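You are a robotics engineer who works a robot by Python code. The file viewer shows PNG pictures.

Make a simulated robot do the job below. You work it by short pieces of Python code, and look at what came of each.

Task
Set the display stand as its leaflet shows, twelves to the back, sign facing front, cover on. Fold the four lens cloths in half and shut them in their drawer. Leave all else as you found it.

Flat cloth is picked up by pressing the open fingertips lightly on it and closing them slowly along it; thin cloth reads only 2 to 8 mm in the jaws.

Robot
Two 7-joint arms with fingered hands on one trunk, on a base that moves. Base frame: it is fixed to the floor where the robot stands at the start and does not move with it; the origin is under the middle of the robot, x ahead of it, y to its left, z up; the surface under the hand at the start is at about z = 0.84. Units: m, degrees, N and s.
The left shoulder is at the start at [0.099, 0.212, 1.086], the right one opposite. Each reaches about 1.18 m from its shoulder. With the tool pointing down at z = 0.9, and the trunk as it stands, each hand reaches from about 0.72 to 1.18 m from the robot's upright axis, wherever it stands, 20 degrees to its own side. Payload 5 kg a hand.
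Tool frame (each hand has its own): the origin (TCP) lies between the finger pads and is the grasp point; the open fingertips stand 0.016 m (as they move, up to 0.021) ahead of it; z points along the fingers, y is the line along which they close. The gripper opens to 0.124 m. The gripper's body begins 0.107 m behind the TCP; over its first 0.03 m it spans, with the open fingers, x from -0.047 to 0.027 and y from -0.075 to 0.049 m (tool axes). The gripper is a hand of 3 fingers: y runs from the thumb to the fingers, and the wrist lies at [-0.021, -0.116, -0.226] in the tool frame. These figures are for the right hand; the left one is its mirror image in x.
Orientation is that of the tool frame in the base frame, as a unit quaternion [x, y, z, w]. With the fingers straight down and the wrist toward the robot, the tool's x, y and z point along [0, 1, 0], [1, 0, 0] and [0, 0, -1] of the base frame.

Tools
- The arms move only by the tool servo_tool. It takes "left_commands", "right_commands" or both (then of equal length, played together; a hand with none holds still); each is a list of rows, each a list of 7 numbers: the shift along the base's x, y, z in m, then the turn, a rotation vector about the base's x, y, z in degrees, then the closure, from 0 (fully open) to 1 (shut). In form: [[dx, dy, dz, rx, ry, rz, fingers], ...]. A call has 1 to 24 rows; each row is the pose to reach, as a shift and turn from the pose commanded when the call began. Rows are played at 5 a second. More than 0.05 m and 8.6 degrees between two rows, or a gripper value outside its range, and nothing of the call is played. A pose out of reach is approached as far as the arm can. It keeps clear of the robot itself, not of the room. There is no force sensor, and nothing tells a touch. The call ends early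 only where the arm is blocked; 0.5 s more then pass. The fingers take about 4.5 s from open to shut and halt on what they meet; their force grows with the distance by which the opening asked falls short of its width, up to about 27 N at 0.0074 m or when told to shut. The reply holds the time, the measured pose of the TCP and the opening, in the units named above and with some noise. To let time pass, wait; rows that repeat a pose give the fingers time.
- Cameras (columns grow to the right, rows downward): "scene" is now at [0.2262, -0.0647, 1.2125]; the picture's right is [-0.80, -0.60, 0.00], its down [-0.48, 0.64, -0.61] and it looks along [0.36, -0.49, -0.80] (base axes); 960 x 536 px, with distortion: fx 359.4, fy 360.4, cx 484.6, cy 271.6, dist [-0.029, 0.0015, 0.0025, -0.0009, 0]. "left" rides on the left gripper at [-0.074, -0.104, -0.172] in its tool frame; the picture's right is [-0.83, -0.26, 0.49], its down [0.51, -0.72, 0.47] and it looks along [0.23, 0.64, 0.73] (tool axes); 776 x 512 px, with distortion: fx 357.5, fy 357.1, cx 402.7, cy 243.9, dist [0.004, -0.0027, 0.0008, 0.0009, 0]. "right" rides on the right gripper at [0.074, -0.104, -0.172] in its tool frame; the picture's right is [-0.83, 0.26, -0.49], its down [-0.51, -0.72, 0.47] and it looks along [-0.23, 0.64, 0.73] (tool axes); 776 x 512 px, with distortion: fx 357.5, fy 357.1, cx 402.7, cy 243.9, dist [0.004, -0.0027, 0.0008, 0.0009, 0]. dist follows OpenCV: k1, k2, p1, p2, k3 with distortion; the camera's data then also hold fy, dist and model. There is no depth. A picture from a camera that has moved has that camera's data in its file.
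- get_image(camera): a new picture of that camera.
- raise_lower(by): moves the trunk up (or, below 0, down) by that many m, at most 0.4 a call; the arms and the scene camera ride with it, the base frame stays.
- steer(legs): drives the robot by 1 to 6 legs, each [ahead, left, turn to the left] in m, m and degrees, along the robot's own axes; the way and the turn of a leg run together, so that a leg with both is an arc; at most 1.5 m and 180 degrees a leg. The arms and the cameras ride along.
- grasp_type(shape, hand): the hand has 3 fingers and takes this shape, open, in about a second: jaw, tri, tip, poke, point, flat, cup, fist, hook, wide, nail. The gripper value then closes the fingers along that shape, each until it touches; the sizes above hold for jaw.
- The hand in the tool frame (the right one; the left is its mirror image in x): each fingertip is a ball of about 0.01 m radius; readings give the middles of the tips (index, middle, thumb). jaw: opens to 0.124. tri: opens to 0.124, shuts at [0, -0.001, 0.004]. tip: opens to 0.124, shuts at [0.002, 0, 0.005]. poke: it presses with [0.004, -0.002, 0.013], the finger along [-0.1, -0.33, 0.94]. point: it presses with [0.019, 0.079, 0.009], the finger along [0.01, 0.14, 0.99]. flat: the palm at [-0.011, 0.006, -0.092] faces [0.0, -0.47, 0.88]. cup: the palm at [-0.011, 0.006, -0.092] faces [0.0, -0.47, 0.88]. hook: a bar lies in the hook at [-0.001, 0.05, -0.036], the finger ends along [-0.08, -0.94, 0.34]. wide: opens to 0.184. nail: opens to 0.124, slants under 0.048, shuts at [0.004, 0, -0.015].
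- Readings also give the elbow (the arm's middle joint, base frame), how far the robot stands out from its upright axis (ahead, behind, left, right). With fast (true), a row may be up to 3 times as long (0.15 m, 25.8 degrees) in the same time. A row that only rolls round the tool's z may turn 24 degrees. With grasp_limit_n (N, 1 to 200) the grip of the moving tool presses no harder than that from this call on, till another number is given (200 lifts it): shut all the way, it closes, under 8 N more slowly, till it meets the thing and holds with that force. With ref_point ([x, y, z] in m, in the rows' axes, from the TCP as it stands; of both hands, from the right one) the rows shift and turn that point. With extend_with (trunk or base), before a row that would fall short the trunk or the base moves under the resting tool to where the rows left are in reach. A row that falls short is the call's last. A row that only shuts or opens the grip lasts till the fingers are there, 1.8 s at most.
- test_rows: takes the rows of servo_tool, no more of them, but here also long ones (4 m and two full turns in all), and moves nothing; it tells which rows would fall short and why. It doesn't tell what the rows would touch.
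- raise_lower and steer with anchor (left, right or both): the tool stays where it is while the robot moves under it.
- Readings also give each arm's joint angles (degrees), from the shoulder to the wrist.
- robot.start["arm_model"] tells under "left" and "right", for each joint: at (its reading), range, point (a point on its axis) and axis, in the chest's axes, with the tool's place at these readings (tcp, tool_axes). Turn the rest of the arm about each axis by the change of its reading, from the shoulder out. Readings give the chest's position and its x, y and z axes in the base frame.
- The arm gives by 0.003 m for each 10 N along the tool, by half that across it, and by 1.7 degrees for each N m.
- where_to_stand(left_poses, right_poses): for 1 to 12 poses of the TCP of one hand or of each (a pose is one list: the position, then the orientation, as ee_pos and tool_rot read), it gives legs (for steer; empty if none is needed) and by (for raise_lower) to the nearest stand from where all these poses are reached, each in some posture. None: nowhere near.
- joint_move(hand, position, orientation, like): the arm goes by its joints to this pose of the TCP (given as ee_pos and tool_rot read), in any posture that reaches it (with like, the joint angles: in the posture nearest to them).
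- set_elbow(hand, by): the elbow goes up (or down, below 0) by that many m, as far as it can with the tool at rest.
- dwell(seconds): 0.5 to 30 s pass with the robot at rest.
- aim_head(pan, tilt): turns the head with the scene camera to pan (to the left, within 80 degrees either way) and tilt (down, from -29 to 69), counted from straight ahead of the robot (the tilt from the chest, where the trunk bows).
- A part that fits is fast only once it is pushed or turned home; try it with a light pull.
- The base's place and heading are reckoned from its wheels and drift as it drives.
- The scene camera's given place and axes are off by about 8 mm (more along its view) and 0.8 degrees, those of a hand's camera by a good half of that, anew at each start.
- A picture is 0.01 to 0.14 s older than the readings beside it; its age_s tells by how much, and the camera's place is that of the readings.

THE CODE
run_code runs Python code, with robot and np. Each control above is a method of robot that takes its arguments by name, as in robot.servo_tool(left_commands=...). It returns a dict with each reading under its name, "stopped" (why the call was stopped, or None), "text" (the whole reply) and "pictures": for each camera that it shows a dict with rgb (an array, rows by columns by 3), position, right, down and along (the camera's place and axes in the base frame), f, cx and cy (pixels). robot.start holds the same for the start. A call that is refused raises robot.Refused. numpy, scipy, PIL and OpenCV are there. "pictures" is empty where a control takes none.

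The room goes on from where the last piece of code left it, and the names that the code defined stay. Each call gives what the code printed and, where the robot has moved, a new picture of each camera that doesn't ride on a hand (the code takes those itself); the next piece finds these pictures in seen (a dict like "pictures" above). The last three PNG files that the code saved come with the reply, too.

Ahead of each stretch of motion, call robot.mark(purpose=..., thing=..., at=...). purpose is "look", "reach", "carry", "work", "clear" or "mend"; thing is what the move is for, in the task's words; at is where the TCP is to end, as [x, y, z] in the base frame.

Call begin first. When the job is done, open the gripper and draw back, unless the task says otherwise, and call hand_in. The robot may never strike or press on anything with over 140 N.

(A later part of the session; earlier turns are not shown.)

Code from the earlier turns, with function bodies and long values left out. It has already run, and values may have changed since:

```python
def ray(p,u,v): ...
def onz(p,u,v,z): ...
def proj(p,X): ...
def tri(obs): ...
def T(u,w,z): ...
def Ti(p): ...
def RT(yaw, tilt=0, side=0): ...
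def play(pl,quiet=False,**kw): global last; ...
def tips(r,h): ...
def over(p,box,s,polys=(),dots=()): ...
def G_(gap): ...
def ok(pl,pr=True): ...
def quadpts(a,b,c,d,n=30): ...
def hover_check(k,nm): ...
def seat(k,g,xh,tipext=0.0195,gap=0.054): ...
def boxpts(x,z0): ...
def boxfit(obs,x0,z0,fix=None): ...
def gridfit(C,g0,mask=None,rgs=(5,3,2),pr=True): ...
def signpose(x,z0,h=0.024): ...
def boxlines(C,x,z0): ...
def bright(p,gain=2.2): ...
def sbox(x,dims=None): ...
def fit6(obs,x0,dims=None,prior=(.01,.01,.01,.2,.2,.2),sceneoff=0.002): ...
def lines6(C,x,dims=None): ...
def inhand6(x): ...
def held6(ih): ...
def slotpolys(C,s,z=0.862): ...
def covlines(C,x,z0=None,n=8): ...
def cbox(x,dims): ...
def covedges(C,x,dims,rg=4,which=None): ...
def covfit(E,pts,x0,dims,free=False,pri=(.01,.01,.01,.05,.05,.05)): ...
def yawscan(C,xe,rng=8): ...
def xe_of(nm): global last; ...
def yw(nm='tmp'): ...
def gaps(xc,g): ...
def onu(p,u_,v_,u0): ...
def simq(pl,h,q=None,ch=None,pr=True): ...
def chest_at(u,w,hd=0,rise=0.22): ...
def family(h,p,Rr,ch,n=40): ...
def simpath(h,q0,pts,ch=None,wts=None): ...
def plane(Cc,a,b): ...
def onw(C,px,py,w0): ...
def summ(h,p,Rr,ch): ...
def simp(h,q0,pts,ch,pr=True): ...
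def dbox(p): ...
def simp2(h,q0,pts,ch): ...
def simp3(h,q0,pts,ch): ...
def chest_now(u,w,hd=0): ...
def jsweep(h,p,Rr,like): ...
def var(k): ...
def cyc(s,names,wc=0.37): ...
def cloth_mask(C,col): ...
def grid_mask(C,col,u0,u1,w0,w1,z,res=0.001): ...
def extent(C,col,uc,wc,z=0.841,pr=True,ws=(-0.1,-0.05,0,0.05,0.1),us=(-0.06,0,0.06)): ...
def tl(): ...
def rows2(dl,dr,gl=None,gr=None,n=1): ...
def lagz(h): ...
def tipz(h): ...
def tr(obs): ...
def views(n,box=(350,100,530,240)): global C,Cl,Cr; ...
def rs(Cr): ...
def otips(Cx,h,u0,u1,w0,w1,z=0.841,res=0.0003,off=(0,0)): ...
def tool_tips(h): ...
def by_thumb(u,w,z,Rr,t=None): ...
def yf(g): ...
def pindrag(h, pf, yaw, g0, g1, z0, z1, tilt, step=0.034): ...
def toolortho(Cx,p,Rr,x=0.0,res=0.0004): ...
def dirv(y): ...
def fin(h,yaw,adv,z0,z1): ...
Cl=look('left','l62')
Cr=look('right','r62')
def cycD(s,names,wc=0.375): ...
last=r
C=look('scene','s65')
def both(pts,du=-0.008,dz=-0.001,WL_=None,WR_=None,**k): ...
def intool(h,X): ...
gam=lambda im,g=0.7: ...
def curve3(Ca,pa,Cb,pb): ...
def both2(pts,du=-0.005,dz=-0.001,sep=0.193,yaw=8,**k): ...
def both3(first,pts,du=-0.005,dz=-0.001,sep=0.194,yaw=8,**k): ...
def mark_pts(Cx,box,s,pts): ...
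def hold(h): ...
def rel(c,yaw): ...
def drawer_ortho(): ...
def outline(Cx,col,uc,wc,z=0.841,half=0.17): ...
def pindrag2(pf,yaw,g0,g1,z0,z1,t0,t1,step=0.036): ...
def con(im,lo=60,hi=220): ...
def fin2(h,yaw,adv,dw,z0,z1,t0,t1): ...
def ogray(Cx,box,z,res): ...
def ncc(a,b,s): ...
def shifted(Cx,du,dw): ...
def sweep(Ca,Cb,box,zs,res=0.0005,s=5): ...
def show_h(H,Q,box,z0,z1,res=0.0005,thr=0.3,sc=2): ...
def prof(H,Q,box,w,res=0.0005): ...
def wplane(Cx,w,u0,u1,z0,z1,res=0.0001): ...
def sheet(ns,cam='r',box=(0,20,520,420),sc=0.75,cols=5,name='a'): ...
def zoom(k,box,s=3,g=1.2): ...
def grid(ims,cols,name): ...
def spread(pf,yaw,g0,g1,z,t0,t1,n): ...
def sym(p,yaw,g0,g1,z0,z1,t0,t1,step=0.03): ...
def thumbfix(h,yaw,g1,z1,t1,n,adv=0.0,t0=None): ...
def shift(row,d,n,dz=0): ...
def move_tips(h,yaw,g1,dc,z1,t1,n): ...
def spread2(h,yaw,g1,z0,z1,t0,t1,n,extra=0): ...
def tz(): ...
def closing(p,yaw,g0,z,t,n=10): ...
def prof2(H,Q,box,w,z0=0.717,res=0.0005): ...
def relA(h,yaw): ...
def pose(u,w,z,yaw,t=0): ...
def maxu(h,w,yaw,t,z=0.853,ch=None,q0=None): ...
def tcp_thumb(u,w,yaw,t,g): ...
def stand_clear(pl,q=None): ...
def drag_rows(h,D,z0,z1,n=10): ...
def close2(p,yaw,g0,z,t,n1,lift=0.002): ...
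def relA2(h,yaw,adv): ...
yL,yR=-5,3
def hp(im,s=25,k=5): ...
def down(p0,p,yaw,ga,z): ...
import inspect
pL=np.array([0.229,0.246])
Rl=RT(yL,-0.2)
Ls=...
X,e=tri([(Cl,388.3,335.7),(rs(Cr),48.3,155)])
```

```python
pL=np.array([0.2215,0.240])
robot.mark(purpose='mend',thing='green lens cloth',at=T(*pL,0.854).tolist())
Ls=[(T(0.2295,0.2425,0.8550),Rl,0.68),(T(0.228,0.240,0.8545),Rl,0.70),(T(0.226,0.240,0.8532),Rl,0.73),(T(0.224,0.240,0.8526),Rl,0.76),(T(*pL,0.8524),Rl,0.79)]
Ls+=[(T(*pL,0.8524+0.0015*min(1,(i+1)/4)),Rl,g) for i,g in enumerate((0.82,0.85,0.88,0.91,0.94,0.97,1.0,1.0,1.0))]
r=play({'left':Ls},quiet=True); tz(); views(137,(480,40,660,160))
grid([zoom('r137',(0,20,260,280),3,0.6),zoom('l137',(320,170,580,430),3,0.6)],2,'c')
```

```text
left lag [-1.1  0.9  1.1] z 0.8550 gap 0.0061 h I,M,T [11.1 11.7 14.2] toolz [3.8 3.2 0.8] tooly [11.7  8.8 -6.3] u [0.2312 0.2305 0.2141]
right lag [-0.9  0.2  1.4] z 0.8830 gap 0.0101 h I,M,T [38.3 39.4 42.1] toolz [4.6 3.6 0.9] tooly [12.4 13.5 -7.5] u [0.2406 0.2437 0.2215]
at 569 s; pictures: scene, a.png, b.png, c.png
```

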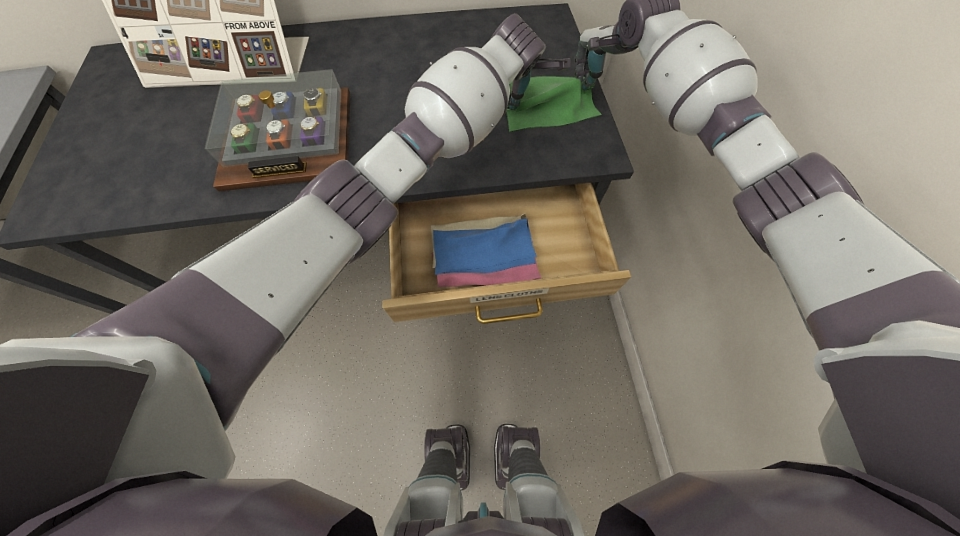

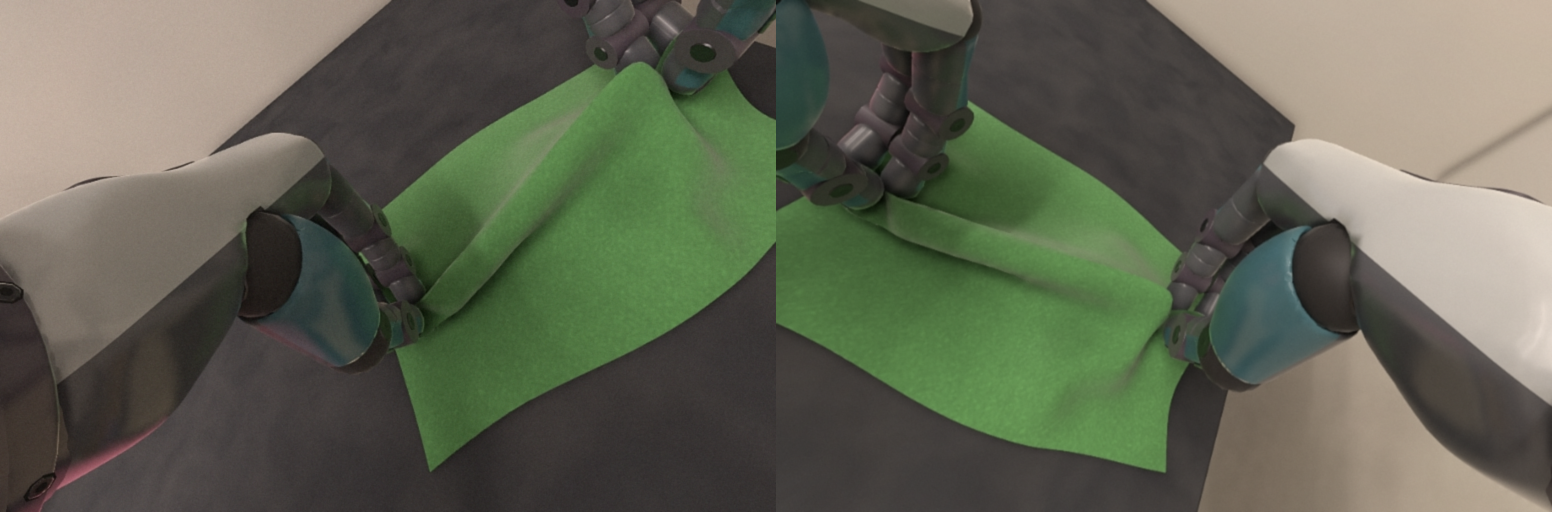

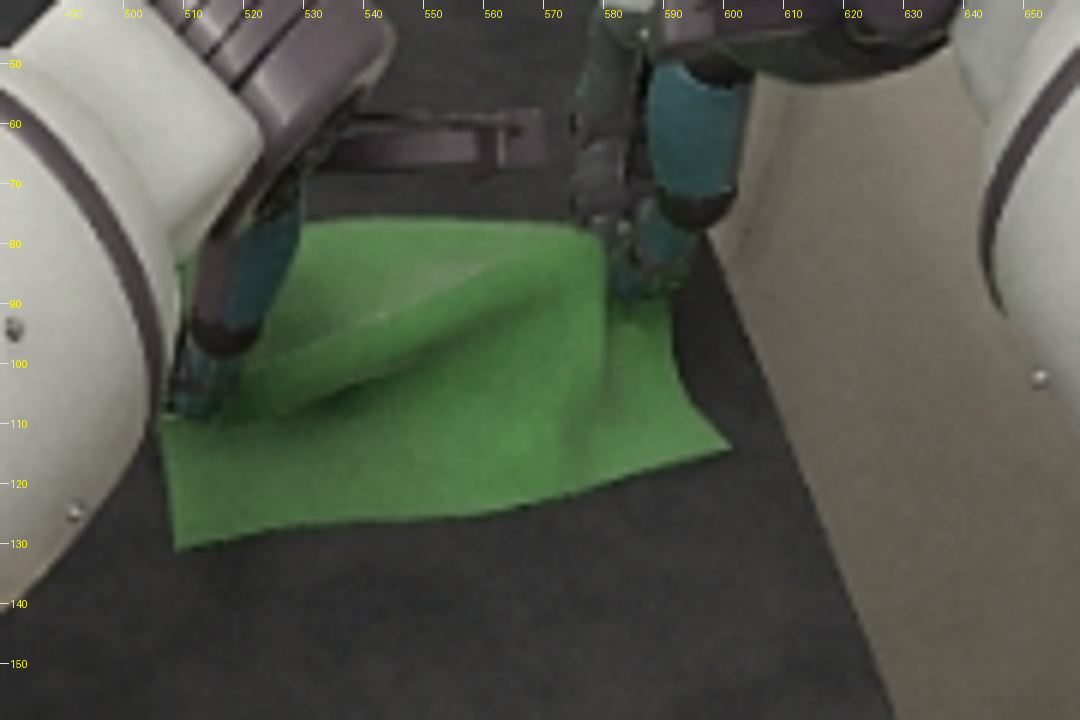

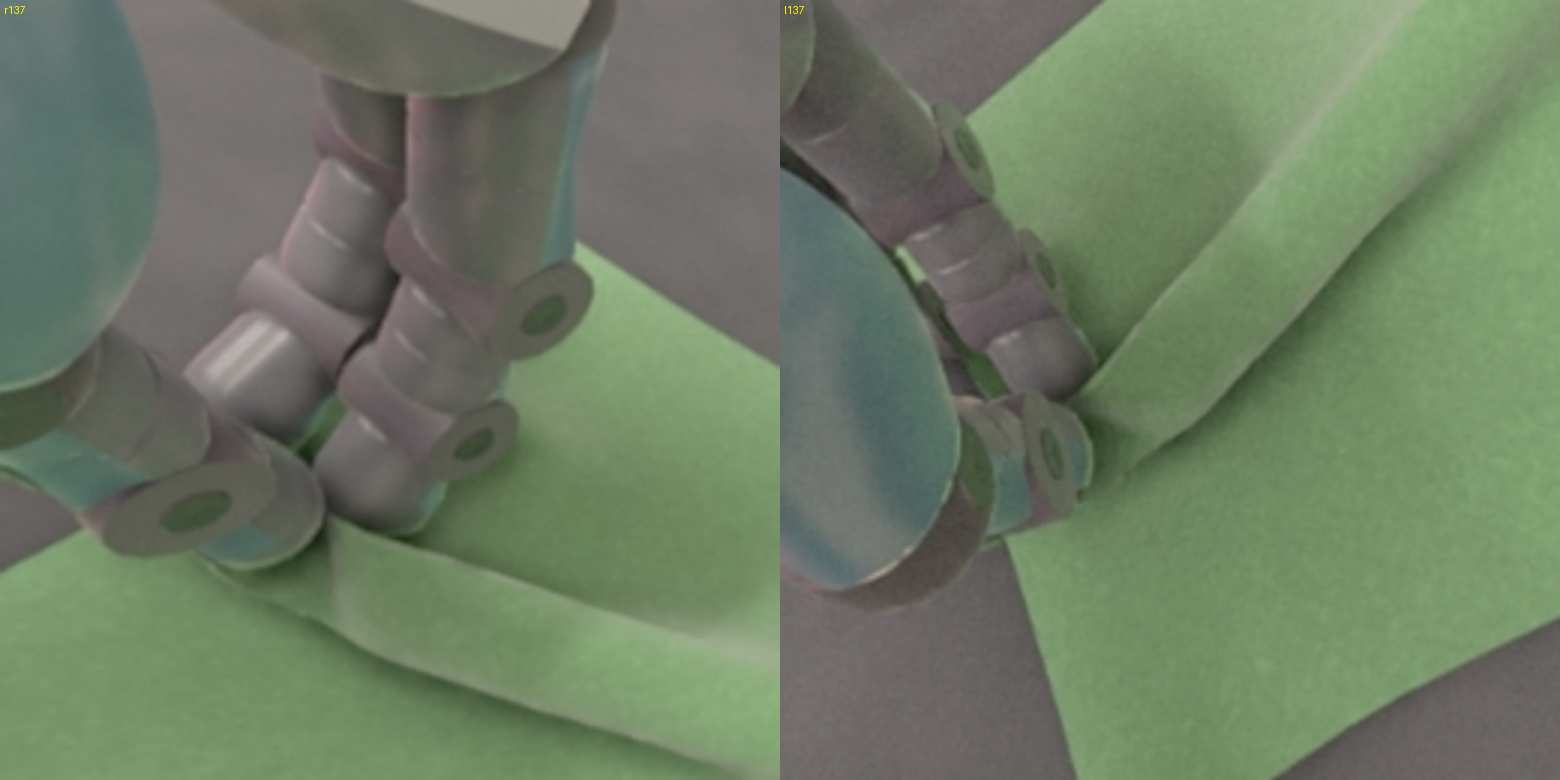

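```python
robot.mark(purpose='carry',thing='green lens cloth',at=T(0.228,0.240,0.884).tolist())
Ls=[(T(0.2215+0.0065*i/5,0.240,0.8539+0.030*i/5),Rl,1.0) for i in range(1,6)]
r=play({'left':Ls},quiet=True); tz(); views(138,(480,40,660,160))
grid([zoom('r138',(0,20,260,280),3,0.6),zoom('l138',(320,170,580,430),3,0.6)],2,'c')
```

```text
left lag [-1.5  1.4 -0.1] z 0.8838 gap 0.0000 h I,M,T [38.9 40.1 41.2] toolz [4.8 3.7 2.6] tooly [ 8.8  6.  -4.8] u [0.2345 0.2339 0.2217]
right lag [-0.5  0.2  1.5] z 0.8831 gap 0.0101 h I,M,T [38.4 39.5 42.2] toolz [4.6 3.6 0.9] tooly [12.4 13.5 -7.5] u [0.241  0.2441 0.2219]
at 570 s; pictures: scene, a.png, b.png, c.png
```

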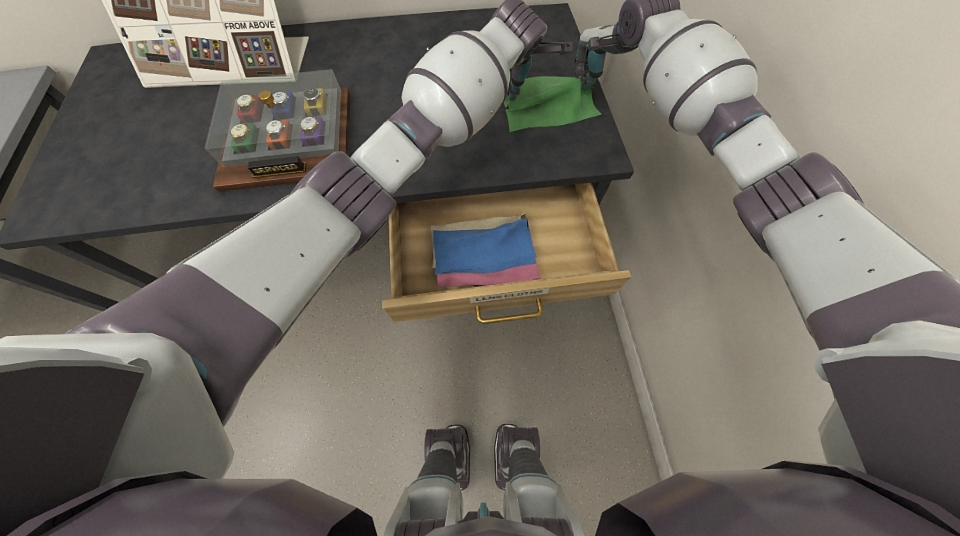

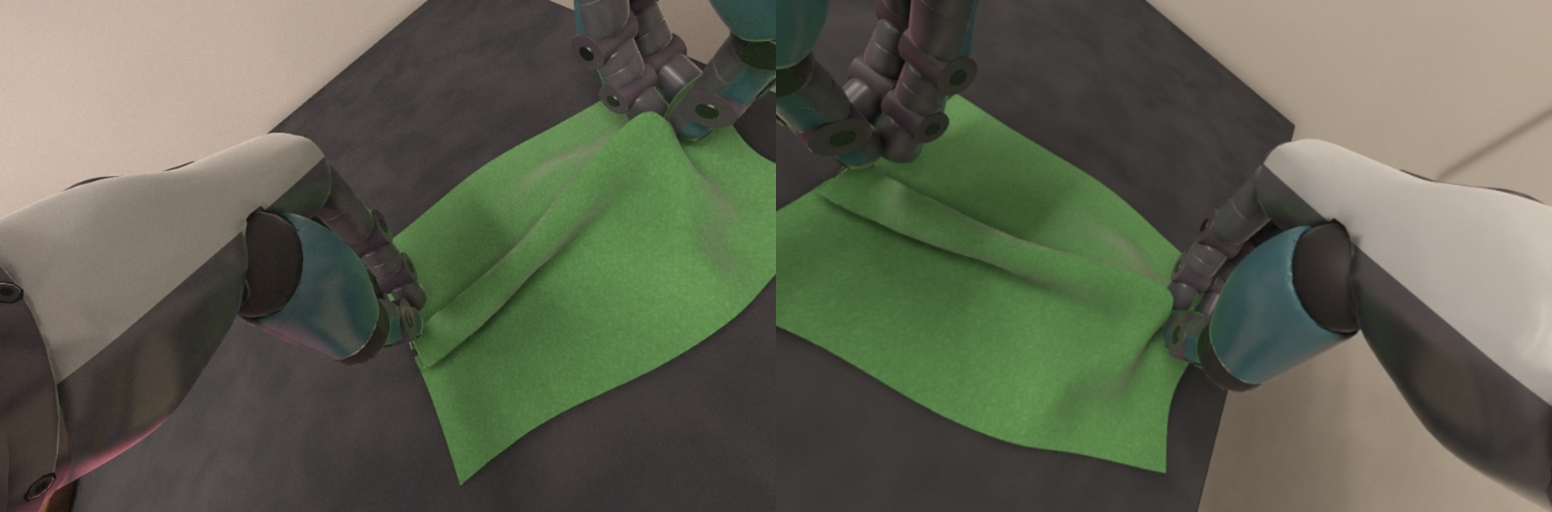

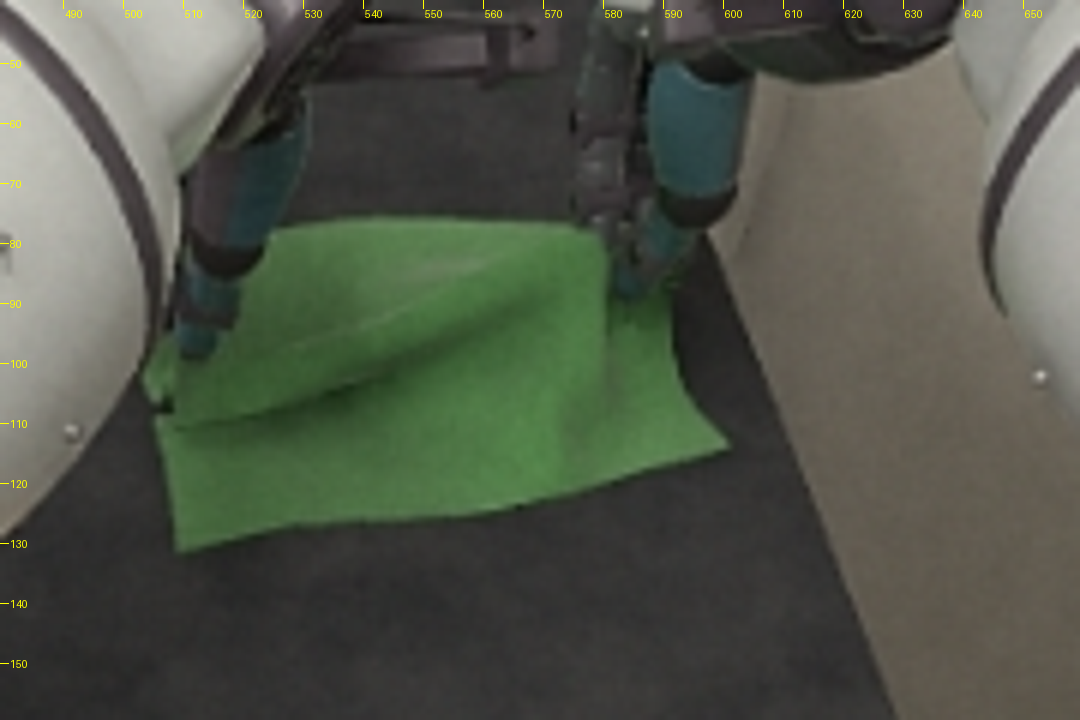

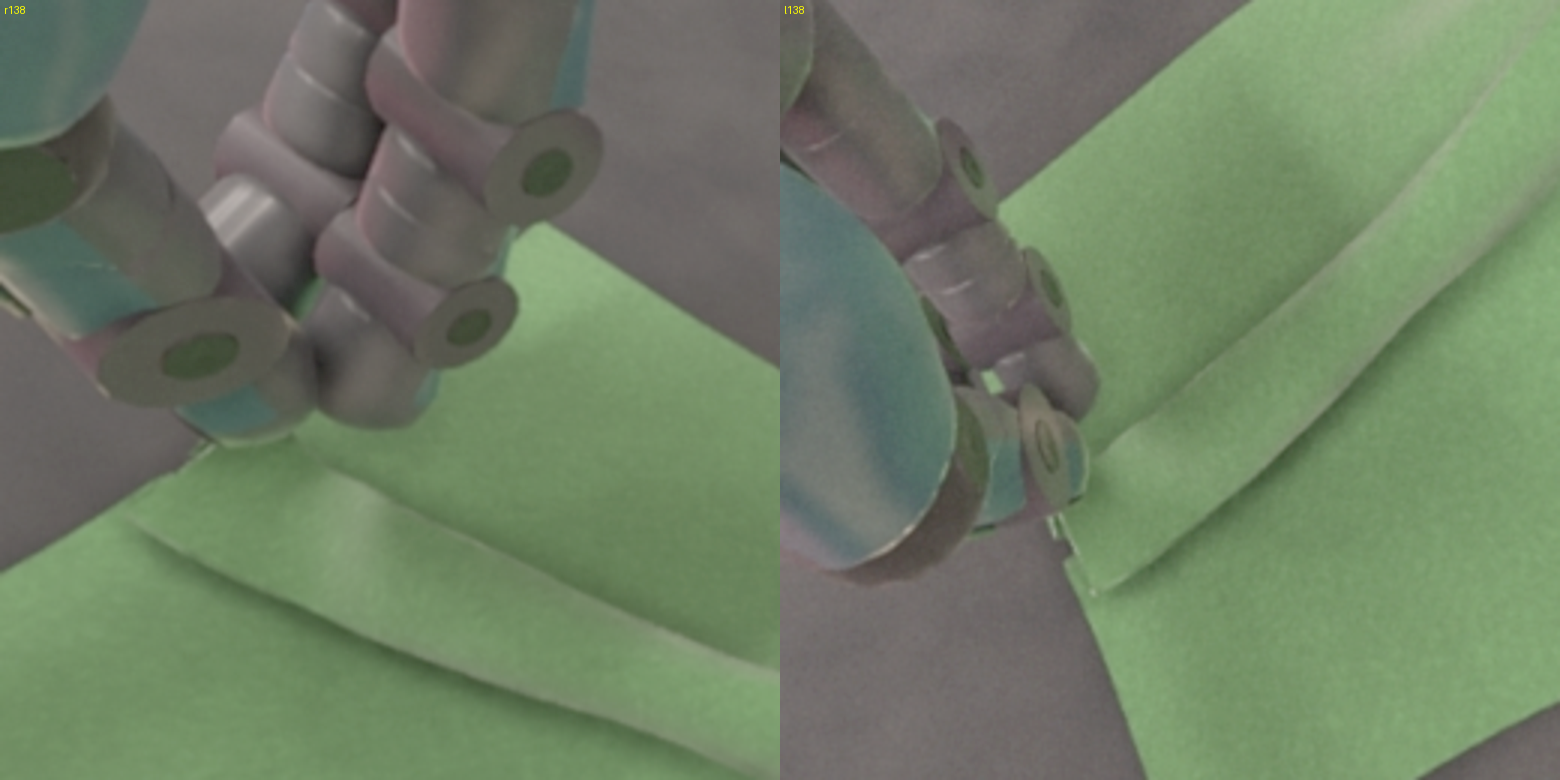

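```python
def curve3(A,pa,B,pb,zs=np.arange(0.838,0.90,0.0005)):
    pb=np.array(pb,float); d=np.concatenate([np.linspace(pb[i],pb[i+1],40) for i in range(len(pb)-1)])
    for q in pa:
        best=min(((np.min(np.linalg.norm(d-proj(B,onz(A,q[0],q[1],z))[0],axis=1)),z) for z in zs))
        print(np.round(Ti(onz(A,q[0],q[1],best[1])),4),round(best[0],2))
zl=lambda L:[(320+(x-780)/3,170+y/3) for x,y in L]; zr=lambda L:[(x/3,20+y/3) for x,y in L]; zs_=lambda L:[(480+x/6,40+y/6) for x,y in L]
nearL=zl([(1097,595),(1200,530),(1300,440),(1400,330),(1500,230)]); nearR=zr([(135,525),(200,560),(300,610),(400,650),(600,710)]); nearS=zs_([(175,430),(270,415),(350,385),(430,345),(500,310)])
farL=zl([(1130,430),(1200,375),(1300,290),(1400,195),(1480,90)]); farR=zr([(290,435),(330,468),(400,505),(500,555),(620,615),(780,670)])
print('near L-S');curve3(Cl,nearL,C,nearS); print('near L-R');curve3(Cl,nearL,rs(Cr),nearR); print('far L-R');curve3(Cl,farL,rs(Cr),farR)
print('corner',np.round(Ti(tri([(Cl,*nearL[0]),(rs(Cr),*nearR[0])])[0]),4))
for z in (0.845,0.85,0.855,0.86):
    print(z,'far',[np.round(Ti(onz(Cl,*q,z))[:2],3).tolist() for q in farL],'near',[np.round(Ti(onz(Cl,*q,z))[:2],3).tolist() for q in nearL[:3]])
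print('near-left corner',np.round(Ti(onz(C,509.2,131.7,0.841)),4),'far-left',np.round(Ti(onz(rs(Cr),181,94.5,0.841)),4))
over(C,(495,70,615,140),12).save('b.png')
```

```text
near L-S
[0.2062 0.2534 0.843 ] 0.71
[0.2064 0.2266 0.843 ] 0.05
[0.2118 0.1987 0.8425] 0.04
[0.2187 0.1687 0.8465] 0.06
[0.2182 0.1429 0.8605] 0.09
near L-R
[0.2083 0.2552 0.838 ] 5.27
[0.1921 0.2191 0.8765] 0.03
[0.2129 0.1989 0.84  ] 0.12
[0.2106 0.1695 0.863 ] 0.5
[0.1975 0.15   0.9   ] 27.8
far L-R
[0.2095 0.2195 0.889 ] 0.03
[0.2048 0.2018 0.9   ] 1.72
[0.2445 0.1809 0.838 ] 2.44
[0.2358 0.1532 0.8625] 0.04
[0.221  0.1372 0.9   ] 21.95
corner [0.208  0.2556 0.8353]
0.845 far [[0.234, 0.23], [0.236, 0.21], [0.24, 0.181], [0.247, 0.151], [0.258, 0.123]] near [[0.205, 0.253], [0.206, 0.226], [0.211, 0.198]]
0.85 far [[0.231, 0.229], [0.233, 0.209], [0.237, 0.181], [0.244, 0.152], [0.255, 0.124]] near [[0.203, 0.251], [0.203, 0.225], [0.208, 0.198]]
0.855 far [[0.229, 0.228], [0.23, 0.208], [0.234, 0.181], [0.24, 0.152], [0.251, 0.125]] near [[0.201, 0.249], [0.201, 0.224], [0.206, 0.198]]
0.86 far [[0.226, 0.226], [0.228, 0.208], [0.232, 0.181], [0.237, 0.153], [0.248, 0.127]] near [[0.199, 0.248], [0.199, 0.223], [0.204, 0.197]]
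near-left corner [0.1388 0.2642 0.841 ] far-left [0.3154 0.2637 0.841 ]
at 570 s; pictures: b.png
```

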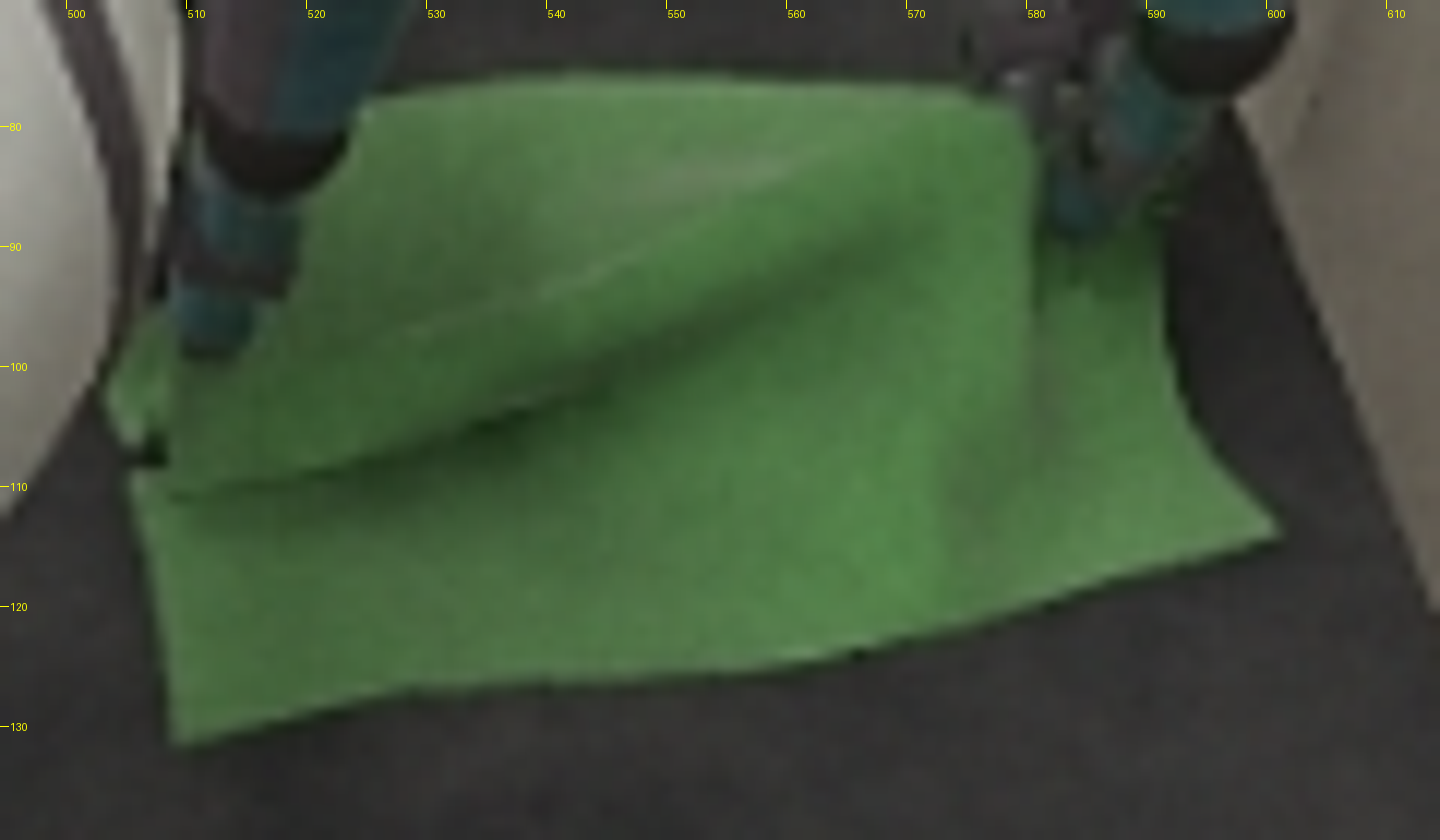

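```python
robot.mark(purpose='mend',thing='green lens cloth',at=T(0.2125,0.238,0.8522).tolist())
ga=G_(0.058); gb=G_(0.076)
Ls=[(T(0.226,0.239,0.882),Rl,0.86),(T(0.224,0.238,0.879),Rl,0.72),(T(0.2215,0.238,0.874),Rl,0.60),(T(0.2215,0.238,0.868),Rl,ga),(T(0.2215,0.238,0.862),Rl,ga),(T(0.2215,0.238,0.857),Rl,ga),(T(0.2215,0.238,0.8535),Rl,ga),(T(0.2215,0.238,0.8520),Rl,ga)]
Ls+=[(T(0.2215-0.009*i/5,0.238,0.8520),Rl,ga+(gb-ga)*i/5) for i in range(1,6)]
r=play({'left':Ls},quiet=True); tz(); views(139,(480,40,660,160))
grid([zoom('r139',(0,20,260,280),3,0.6),zoom('l139',(320,170,580,430),3,0.6)],2,'c')
```

```text
left lag [-1.9  1.3  1.9] z 0.8539 gap 0.0760 h I,M,T [ 8.5  8.8 11. ] toolz [5.4 5.2 2.8] tooly [ 46.7  46.9 -50.7] u [0.2563 0.2587 0.16  ]
right lag [-1.4  0.3  1.7] z 0.8833 gap 0.0101 h I,M,T [38.6 39.7 42.4] toolz [4.6 3.6 0.9] tooly [12.4 13.5 -7.5] u [0.2402 0.2433 0.2211]
at 573 s; pictures: scene, a.png, b.png, c.png
```

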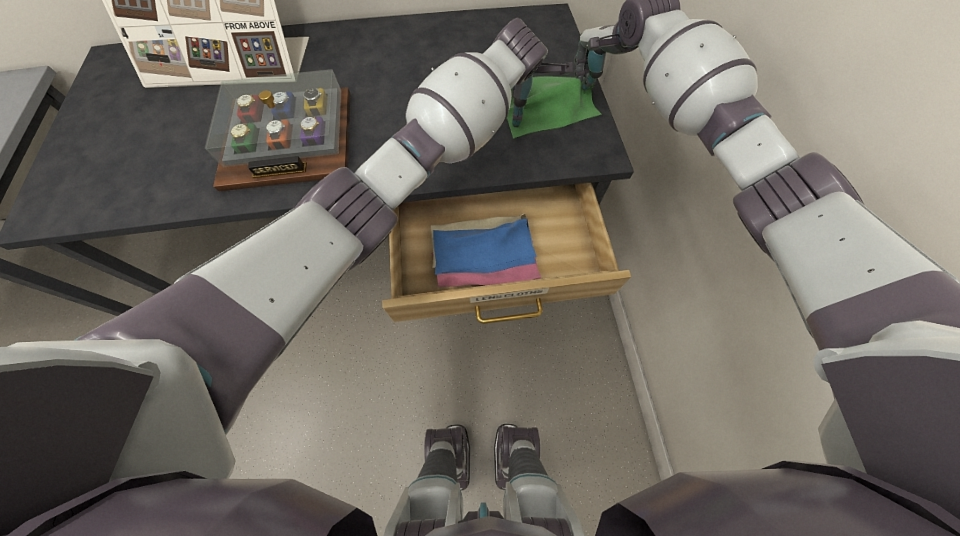

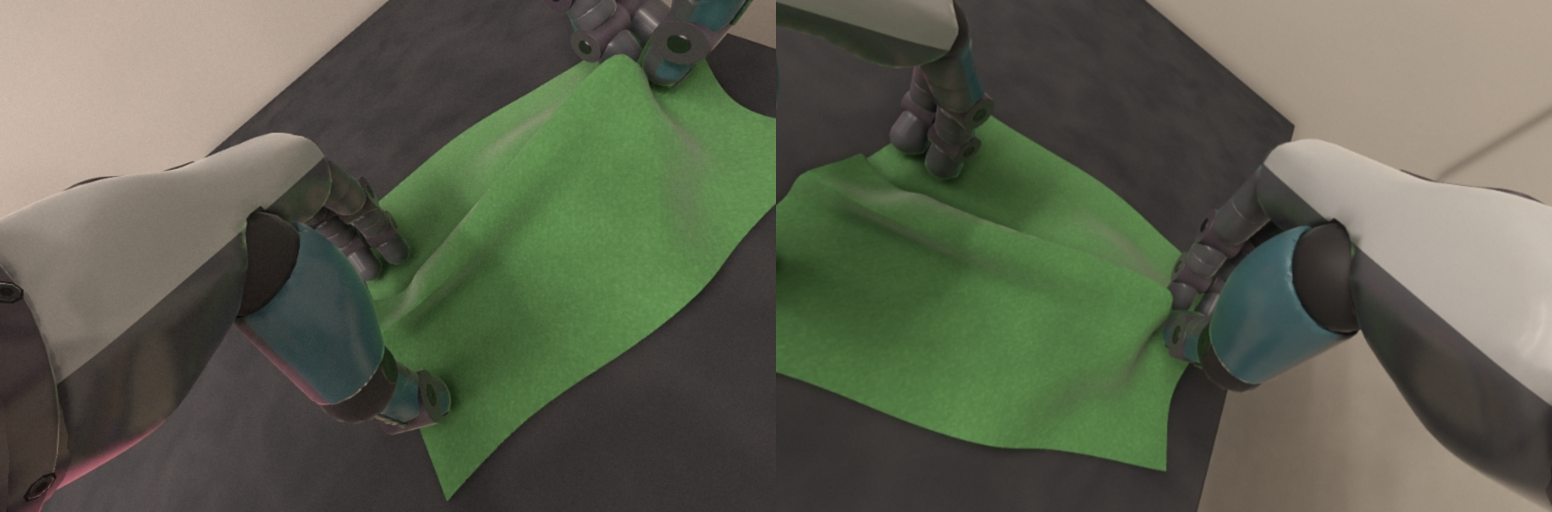

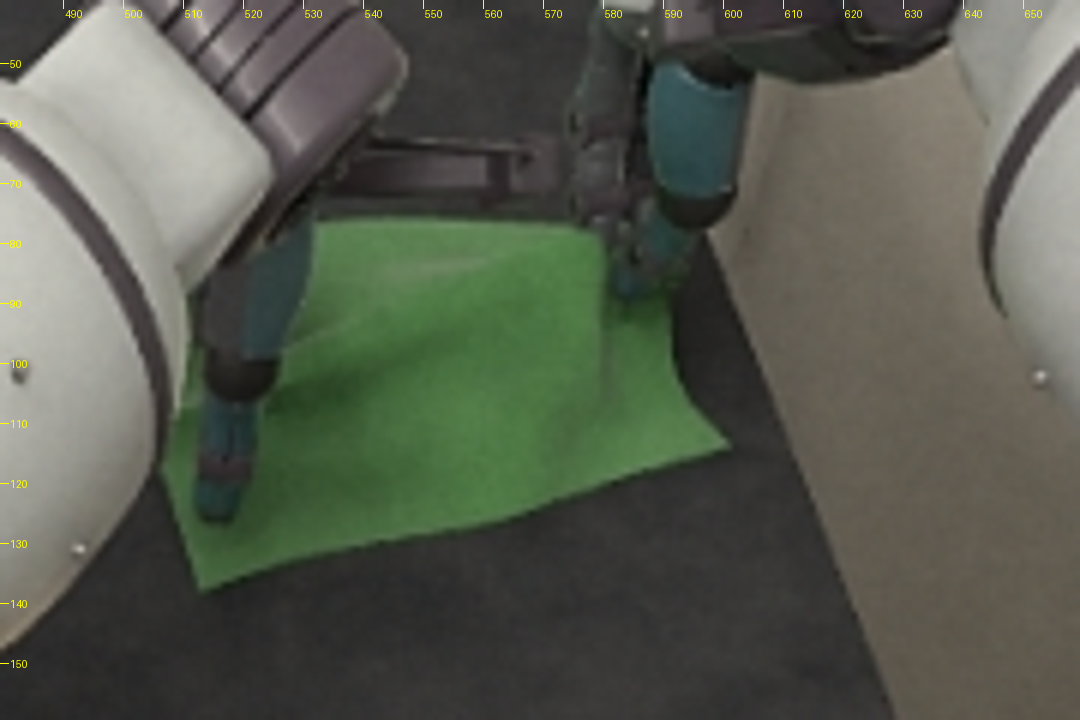

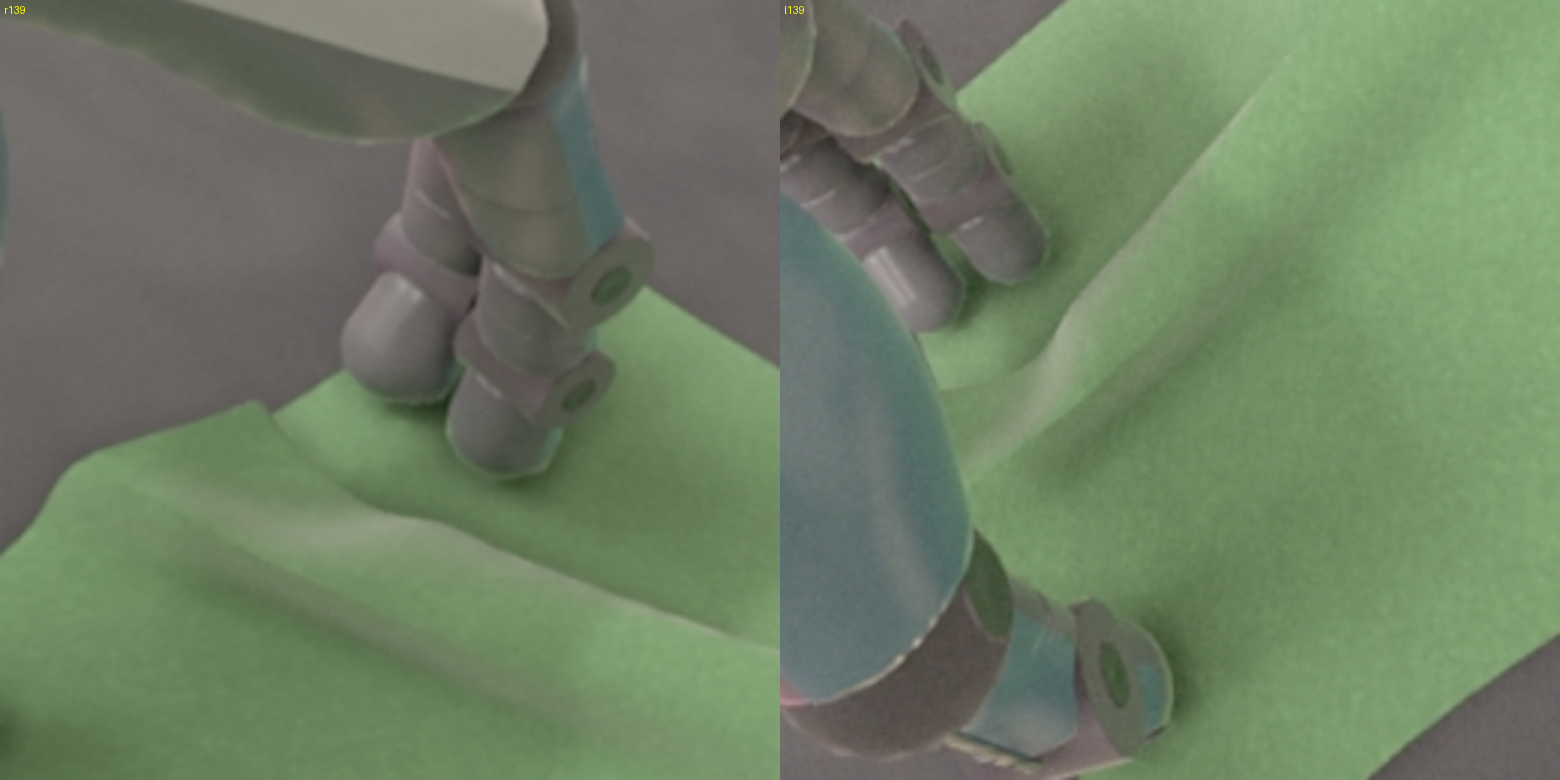

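```python
def onw(p,x,y,w):
    o=Ti(np.array(p['position'])); d=Ti(np.array(p['position'])+ray(p,x,y))-o; return o+d*(w-o[1])/d[1]
for w in (0.252,0.258,0.264):
    print(w,[np.round(onw(rs(Cr),*q,w)[[0,2]],4).tolist() for q in zr([(0,553),(35,520),(85,455),(258,402),(275,415),(340,372)])])
print('near-left corner',np.round(Ti(onz(C,512.7,138,0.841)),4),np.round(Ti(onz(Cl,447,500,0.841)),4),'far-left',np.round(Ti(onz(rs(Cr),214,115,0.841)),4))
print([np.round(Ti(t),4) for t in tips(last,'left')])
cL=zl([(975,475),(1030,415),(1060,330),(1110,260),(1180,180),(1250,100)])
for z in (0.855,0.86,0.865,0.87): print(z,[np.round(Ti(onz(Cl,*q,z))[:2],3).tolist() for q in cL])
cR=zr([(270,415),(330,480),(380,510),(440,522),(520,560),(620,600),(720,632)])
for z in (0.855,0.86,0.865,0.87): print(z,[np.round(Ti(onz(rs(Cr),*q,z))[:2],3).tolist() for q in cR])
```

```text
0.252 [[0.1856, 0.8521], [0.1916, 0.8549], [0.2013, 0.8627], [0.2296, 0.8534], [0.2322, 0.8477], [0.2464, 0.8492]]
0.258 [[0.1884, 0.8427], [0.1946, 0.8457], [0.2048, 0.8538], [0.2345, 0.844], [0.2371, 0.8381], [0.252, 0.8397]]
0.264 [[0.1912, 0.8333], [0.1977, 0.8364], [0.2084, 0.8449], [0.2393, 0.8347], [0.2421, 0.8285], [0.2576, 0.8301]]
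near-left corner [0.1171 0.2593 0.841 ] [0.1197 0.2566 0.841 ] far-left [0.3173 0.2391 0.841 ]
[array([0.2563, 0.2259, 0.8485]), array([0.2587, 0.2505, 0.8488]), array([0.16  , 0.2422, 0.851 ])]
0.855 [[0.206, 0.251], [0.211, 0.235], [0.224, 0.222], [0.231, 0.206], [0.238, 0.186], [0.245, 0.165]]
0.86 [[0.203, 0.248], [0.208, 0.234], [0.22, 0.221], [0.227, 0.206], [0.234, 0.185], [0.241, 0.165]]
0.865 [[0.2, 0.246], [0.204, 0.232], [0.216, 0.22], [0.224, 0.205], [0.23, 0.185], [0.236, 0.165]]
0.87 [[0.197, 0.244], [0.201, 0.23], [0.213, 0.218], [0.22, 0.204], [0.226, 0.185], [0.232, 0.166]]
0.855 [[0.228, 0.248], [0.224, 0.232], [0.224, 0.223], [0.228, 0.215], [0.23, 0.201], [0.234, 0.183], [0.24, 0.166]]
0.86 [[0.225, 0.245], [0.221, 0.23], [0.221, 0.221], [0.225, 0.213], [0.228, 0.199], [0.232, 0.182], [0.237, 0.165]]
0.865 [[0.223, 0.242], [0.218, 0.227], [0.219, 0.218], [0.223, 0.211], [0.225, 0.197], [0.229, 0.18], [0.234, 0.164]]
0.87 [[0.22, 0.238], [0.216, 0.224], [0.216, 0.216], [0.22, 0.208], [0.222, 0.195], [0.226, 0.179], [0.232, 0.162]]
at 573 s; pictures: none, as the robot has not moved
```

```python
yL=-8; Rl=RT(yL,-0.2); pL=np.array([0.2135,0.232])
robot.mark(purpose='mend',thing='green lens cloth',at=T(*pL,0.8525).tolist())
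gc=G_(0.046)
Ls=[(T(0.2125,0.238,0.8565),RT(-5,-0.2),gb),(T(0.2135,0.236,0.858),RT(-6,-0.2),gb+0.03),(T(0.2135,0.234,0.858),RT(-7,-0.2),gb+0.10),(T(*pL,0.8575),Rl,gb+0.17),(T(*pL,0.856),Rl,gc-0.02),(T(*pL,0.854),Rl,gc),(T(*pL,0.8524),Rl,gc)]
print(ok({'left':Ls}))
r=play({'left':Ls},quiet=True); tz(); views(140,(480,40,660,160))
grid([zoom('r140',(0,20,260,280),3,0.6),zoom('l140',(320,170,580,430),3,0.6)],2,'c')
```

```text
True
left lag [-1.1  1.5  0.4] z 0.8528 gap 0.0407 h I,M,T [ 8.5  9.5 10.9] toolz [4.2 3.3 1.9] tooly [ 24.1  30.6 -23.4] u [0.2351 0.2447 0.189 ]
right lag [-1.1  0.1  1. ] z 0.8826 gap 0.0101 h I,M,T [37.9 39.  41.7] toolz [4.6 3.6 0.9] tooly [12.4 13.5 -7.5] u [0.2404 0.2435 0.2213]
at 575 s; pictures: scene, a.png, b.png, c.png
```

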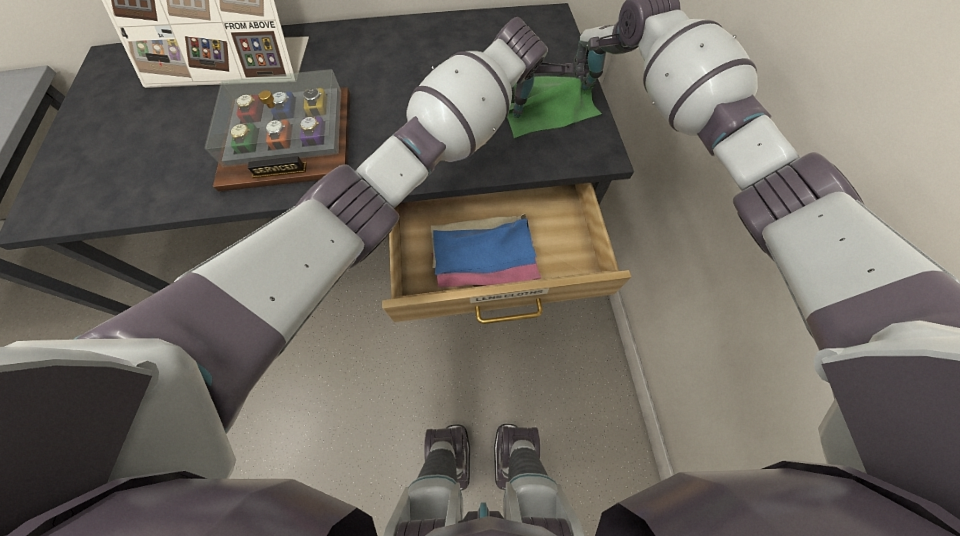

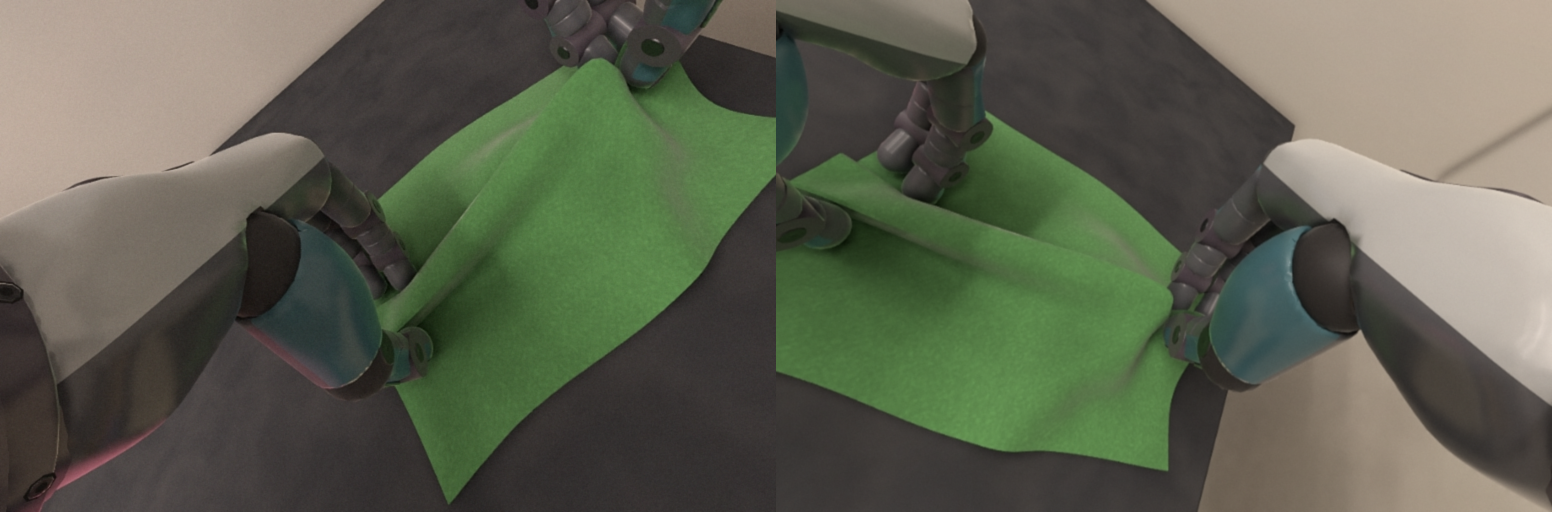

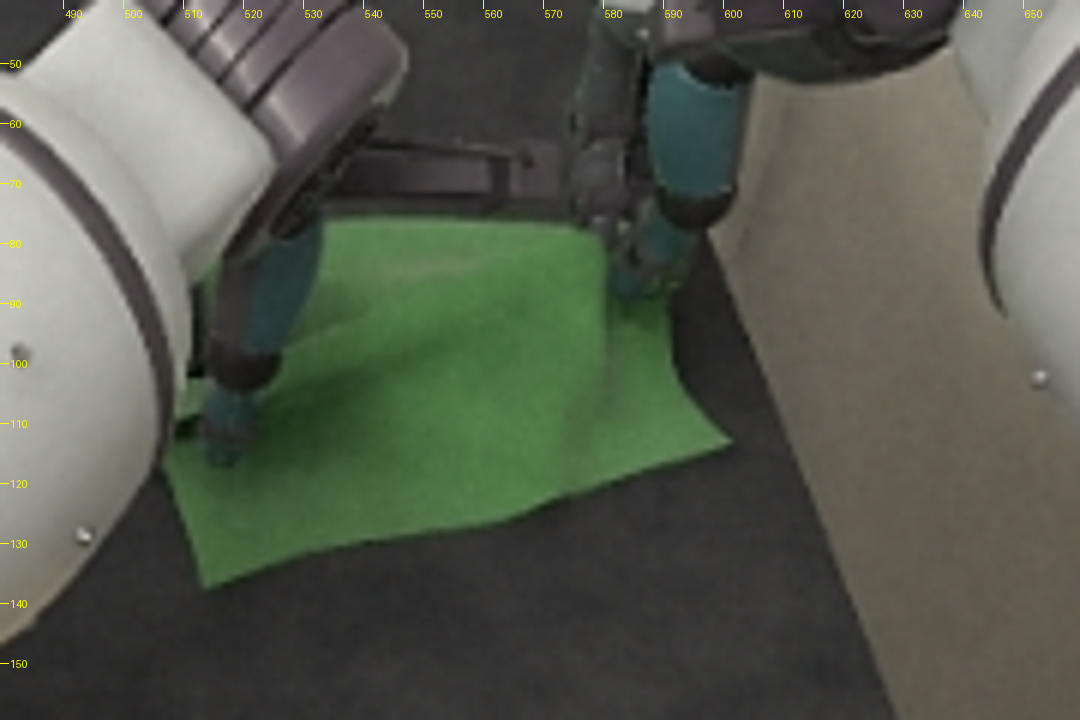

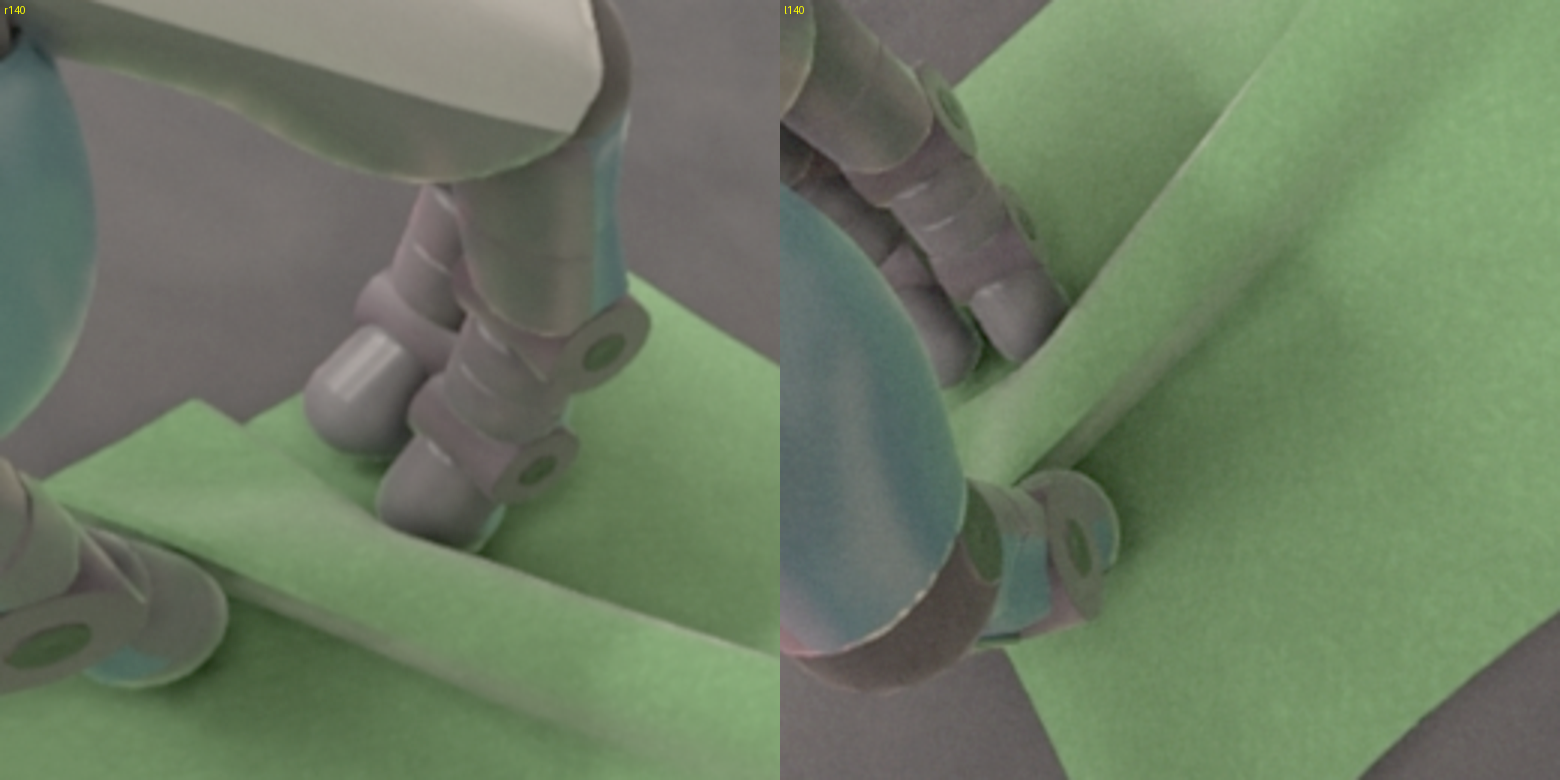

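```python
robot.mark(purpose='mend',thing='green lens cloth',at=T(*pL,0.853).tolist())
Ls=[(T(*pL,0.8520),Rl,g) for g in (0.67,0.70,0.73,0.76,0.79,0.82)]+[(T(*pL,0.8520+0.0012*min(1,(i+1)/4)),Rl,g) for i,g in enumerate((0.85,0.88,0.91,0.94,0.97,1.0,1.0,1.0))]
r=play({'left':Ls},quiet=True); tz(); views(141,(480,40,660,160))
grid([zoom('r141',(0,20,260,280),3,0.6),zoom('l141',(320,170,580,430),3,0.6)],2,'c')
```

```text
left lag [-1.3  1.1  0.8] z 0.8540 gap 0.0079 h I,M,T [10.  10.6 13.4] toolz [3.9 3.4 0.6] tooly [12.1 10.3 -6.9] u [0.2231 0.2244 0.2054]
right lag [-1.1  0.   1.2] z 0.8828 gap 0.0101 h I,M,T [38.1 39.2 41.9] toolz [4.6 3.6 0.9] tooly [12.4 13.5 -7.5] u [0.2405 0.2436 0.2214]
at 579 s; pictures: scene, a.png, b.png, c.png
```

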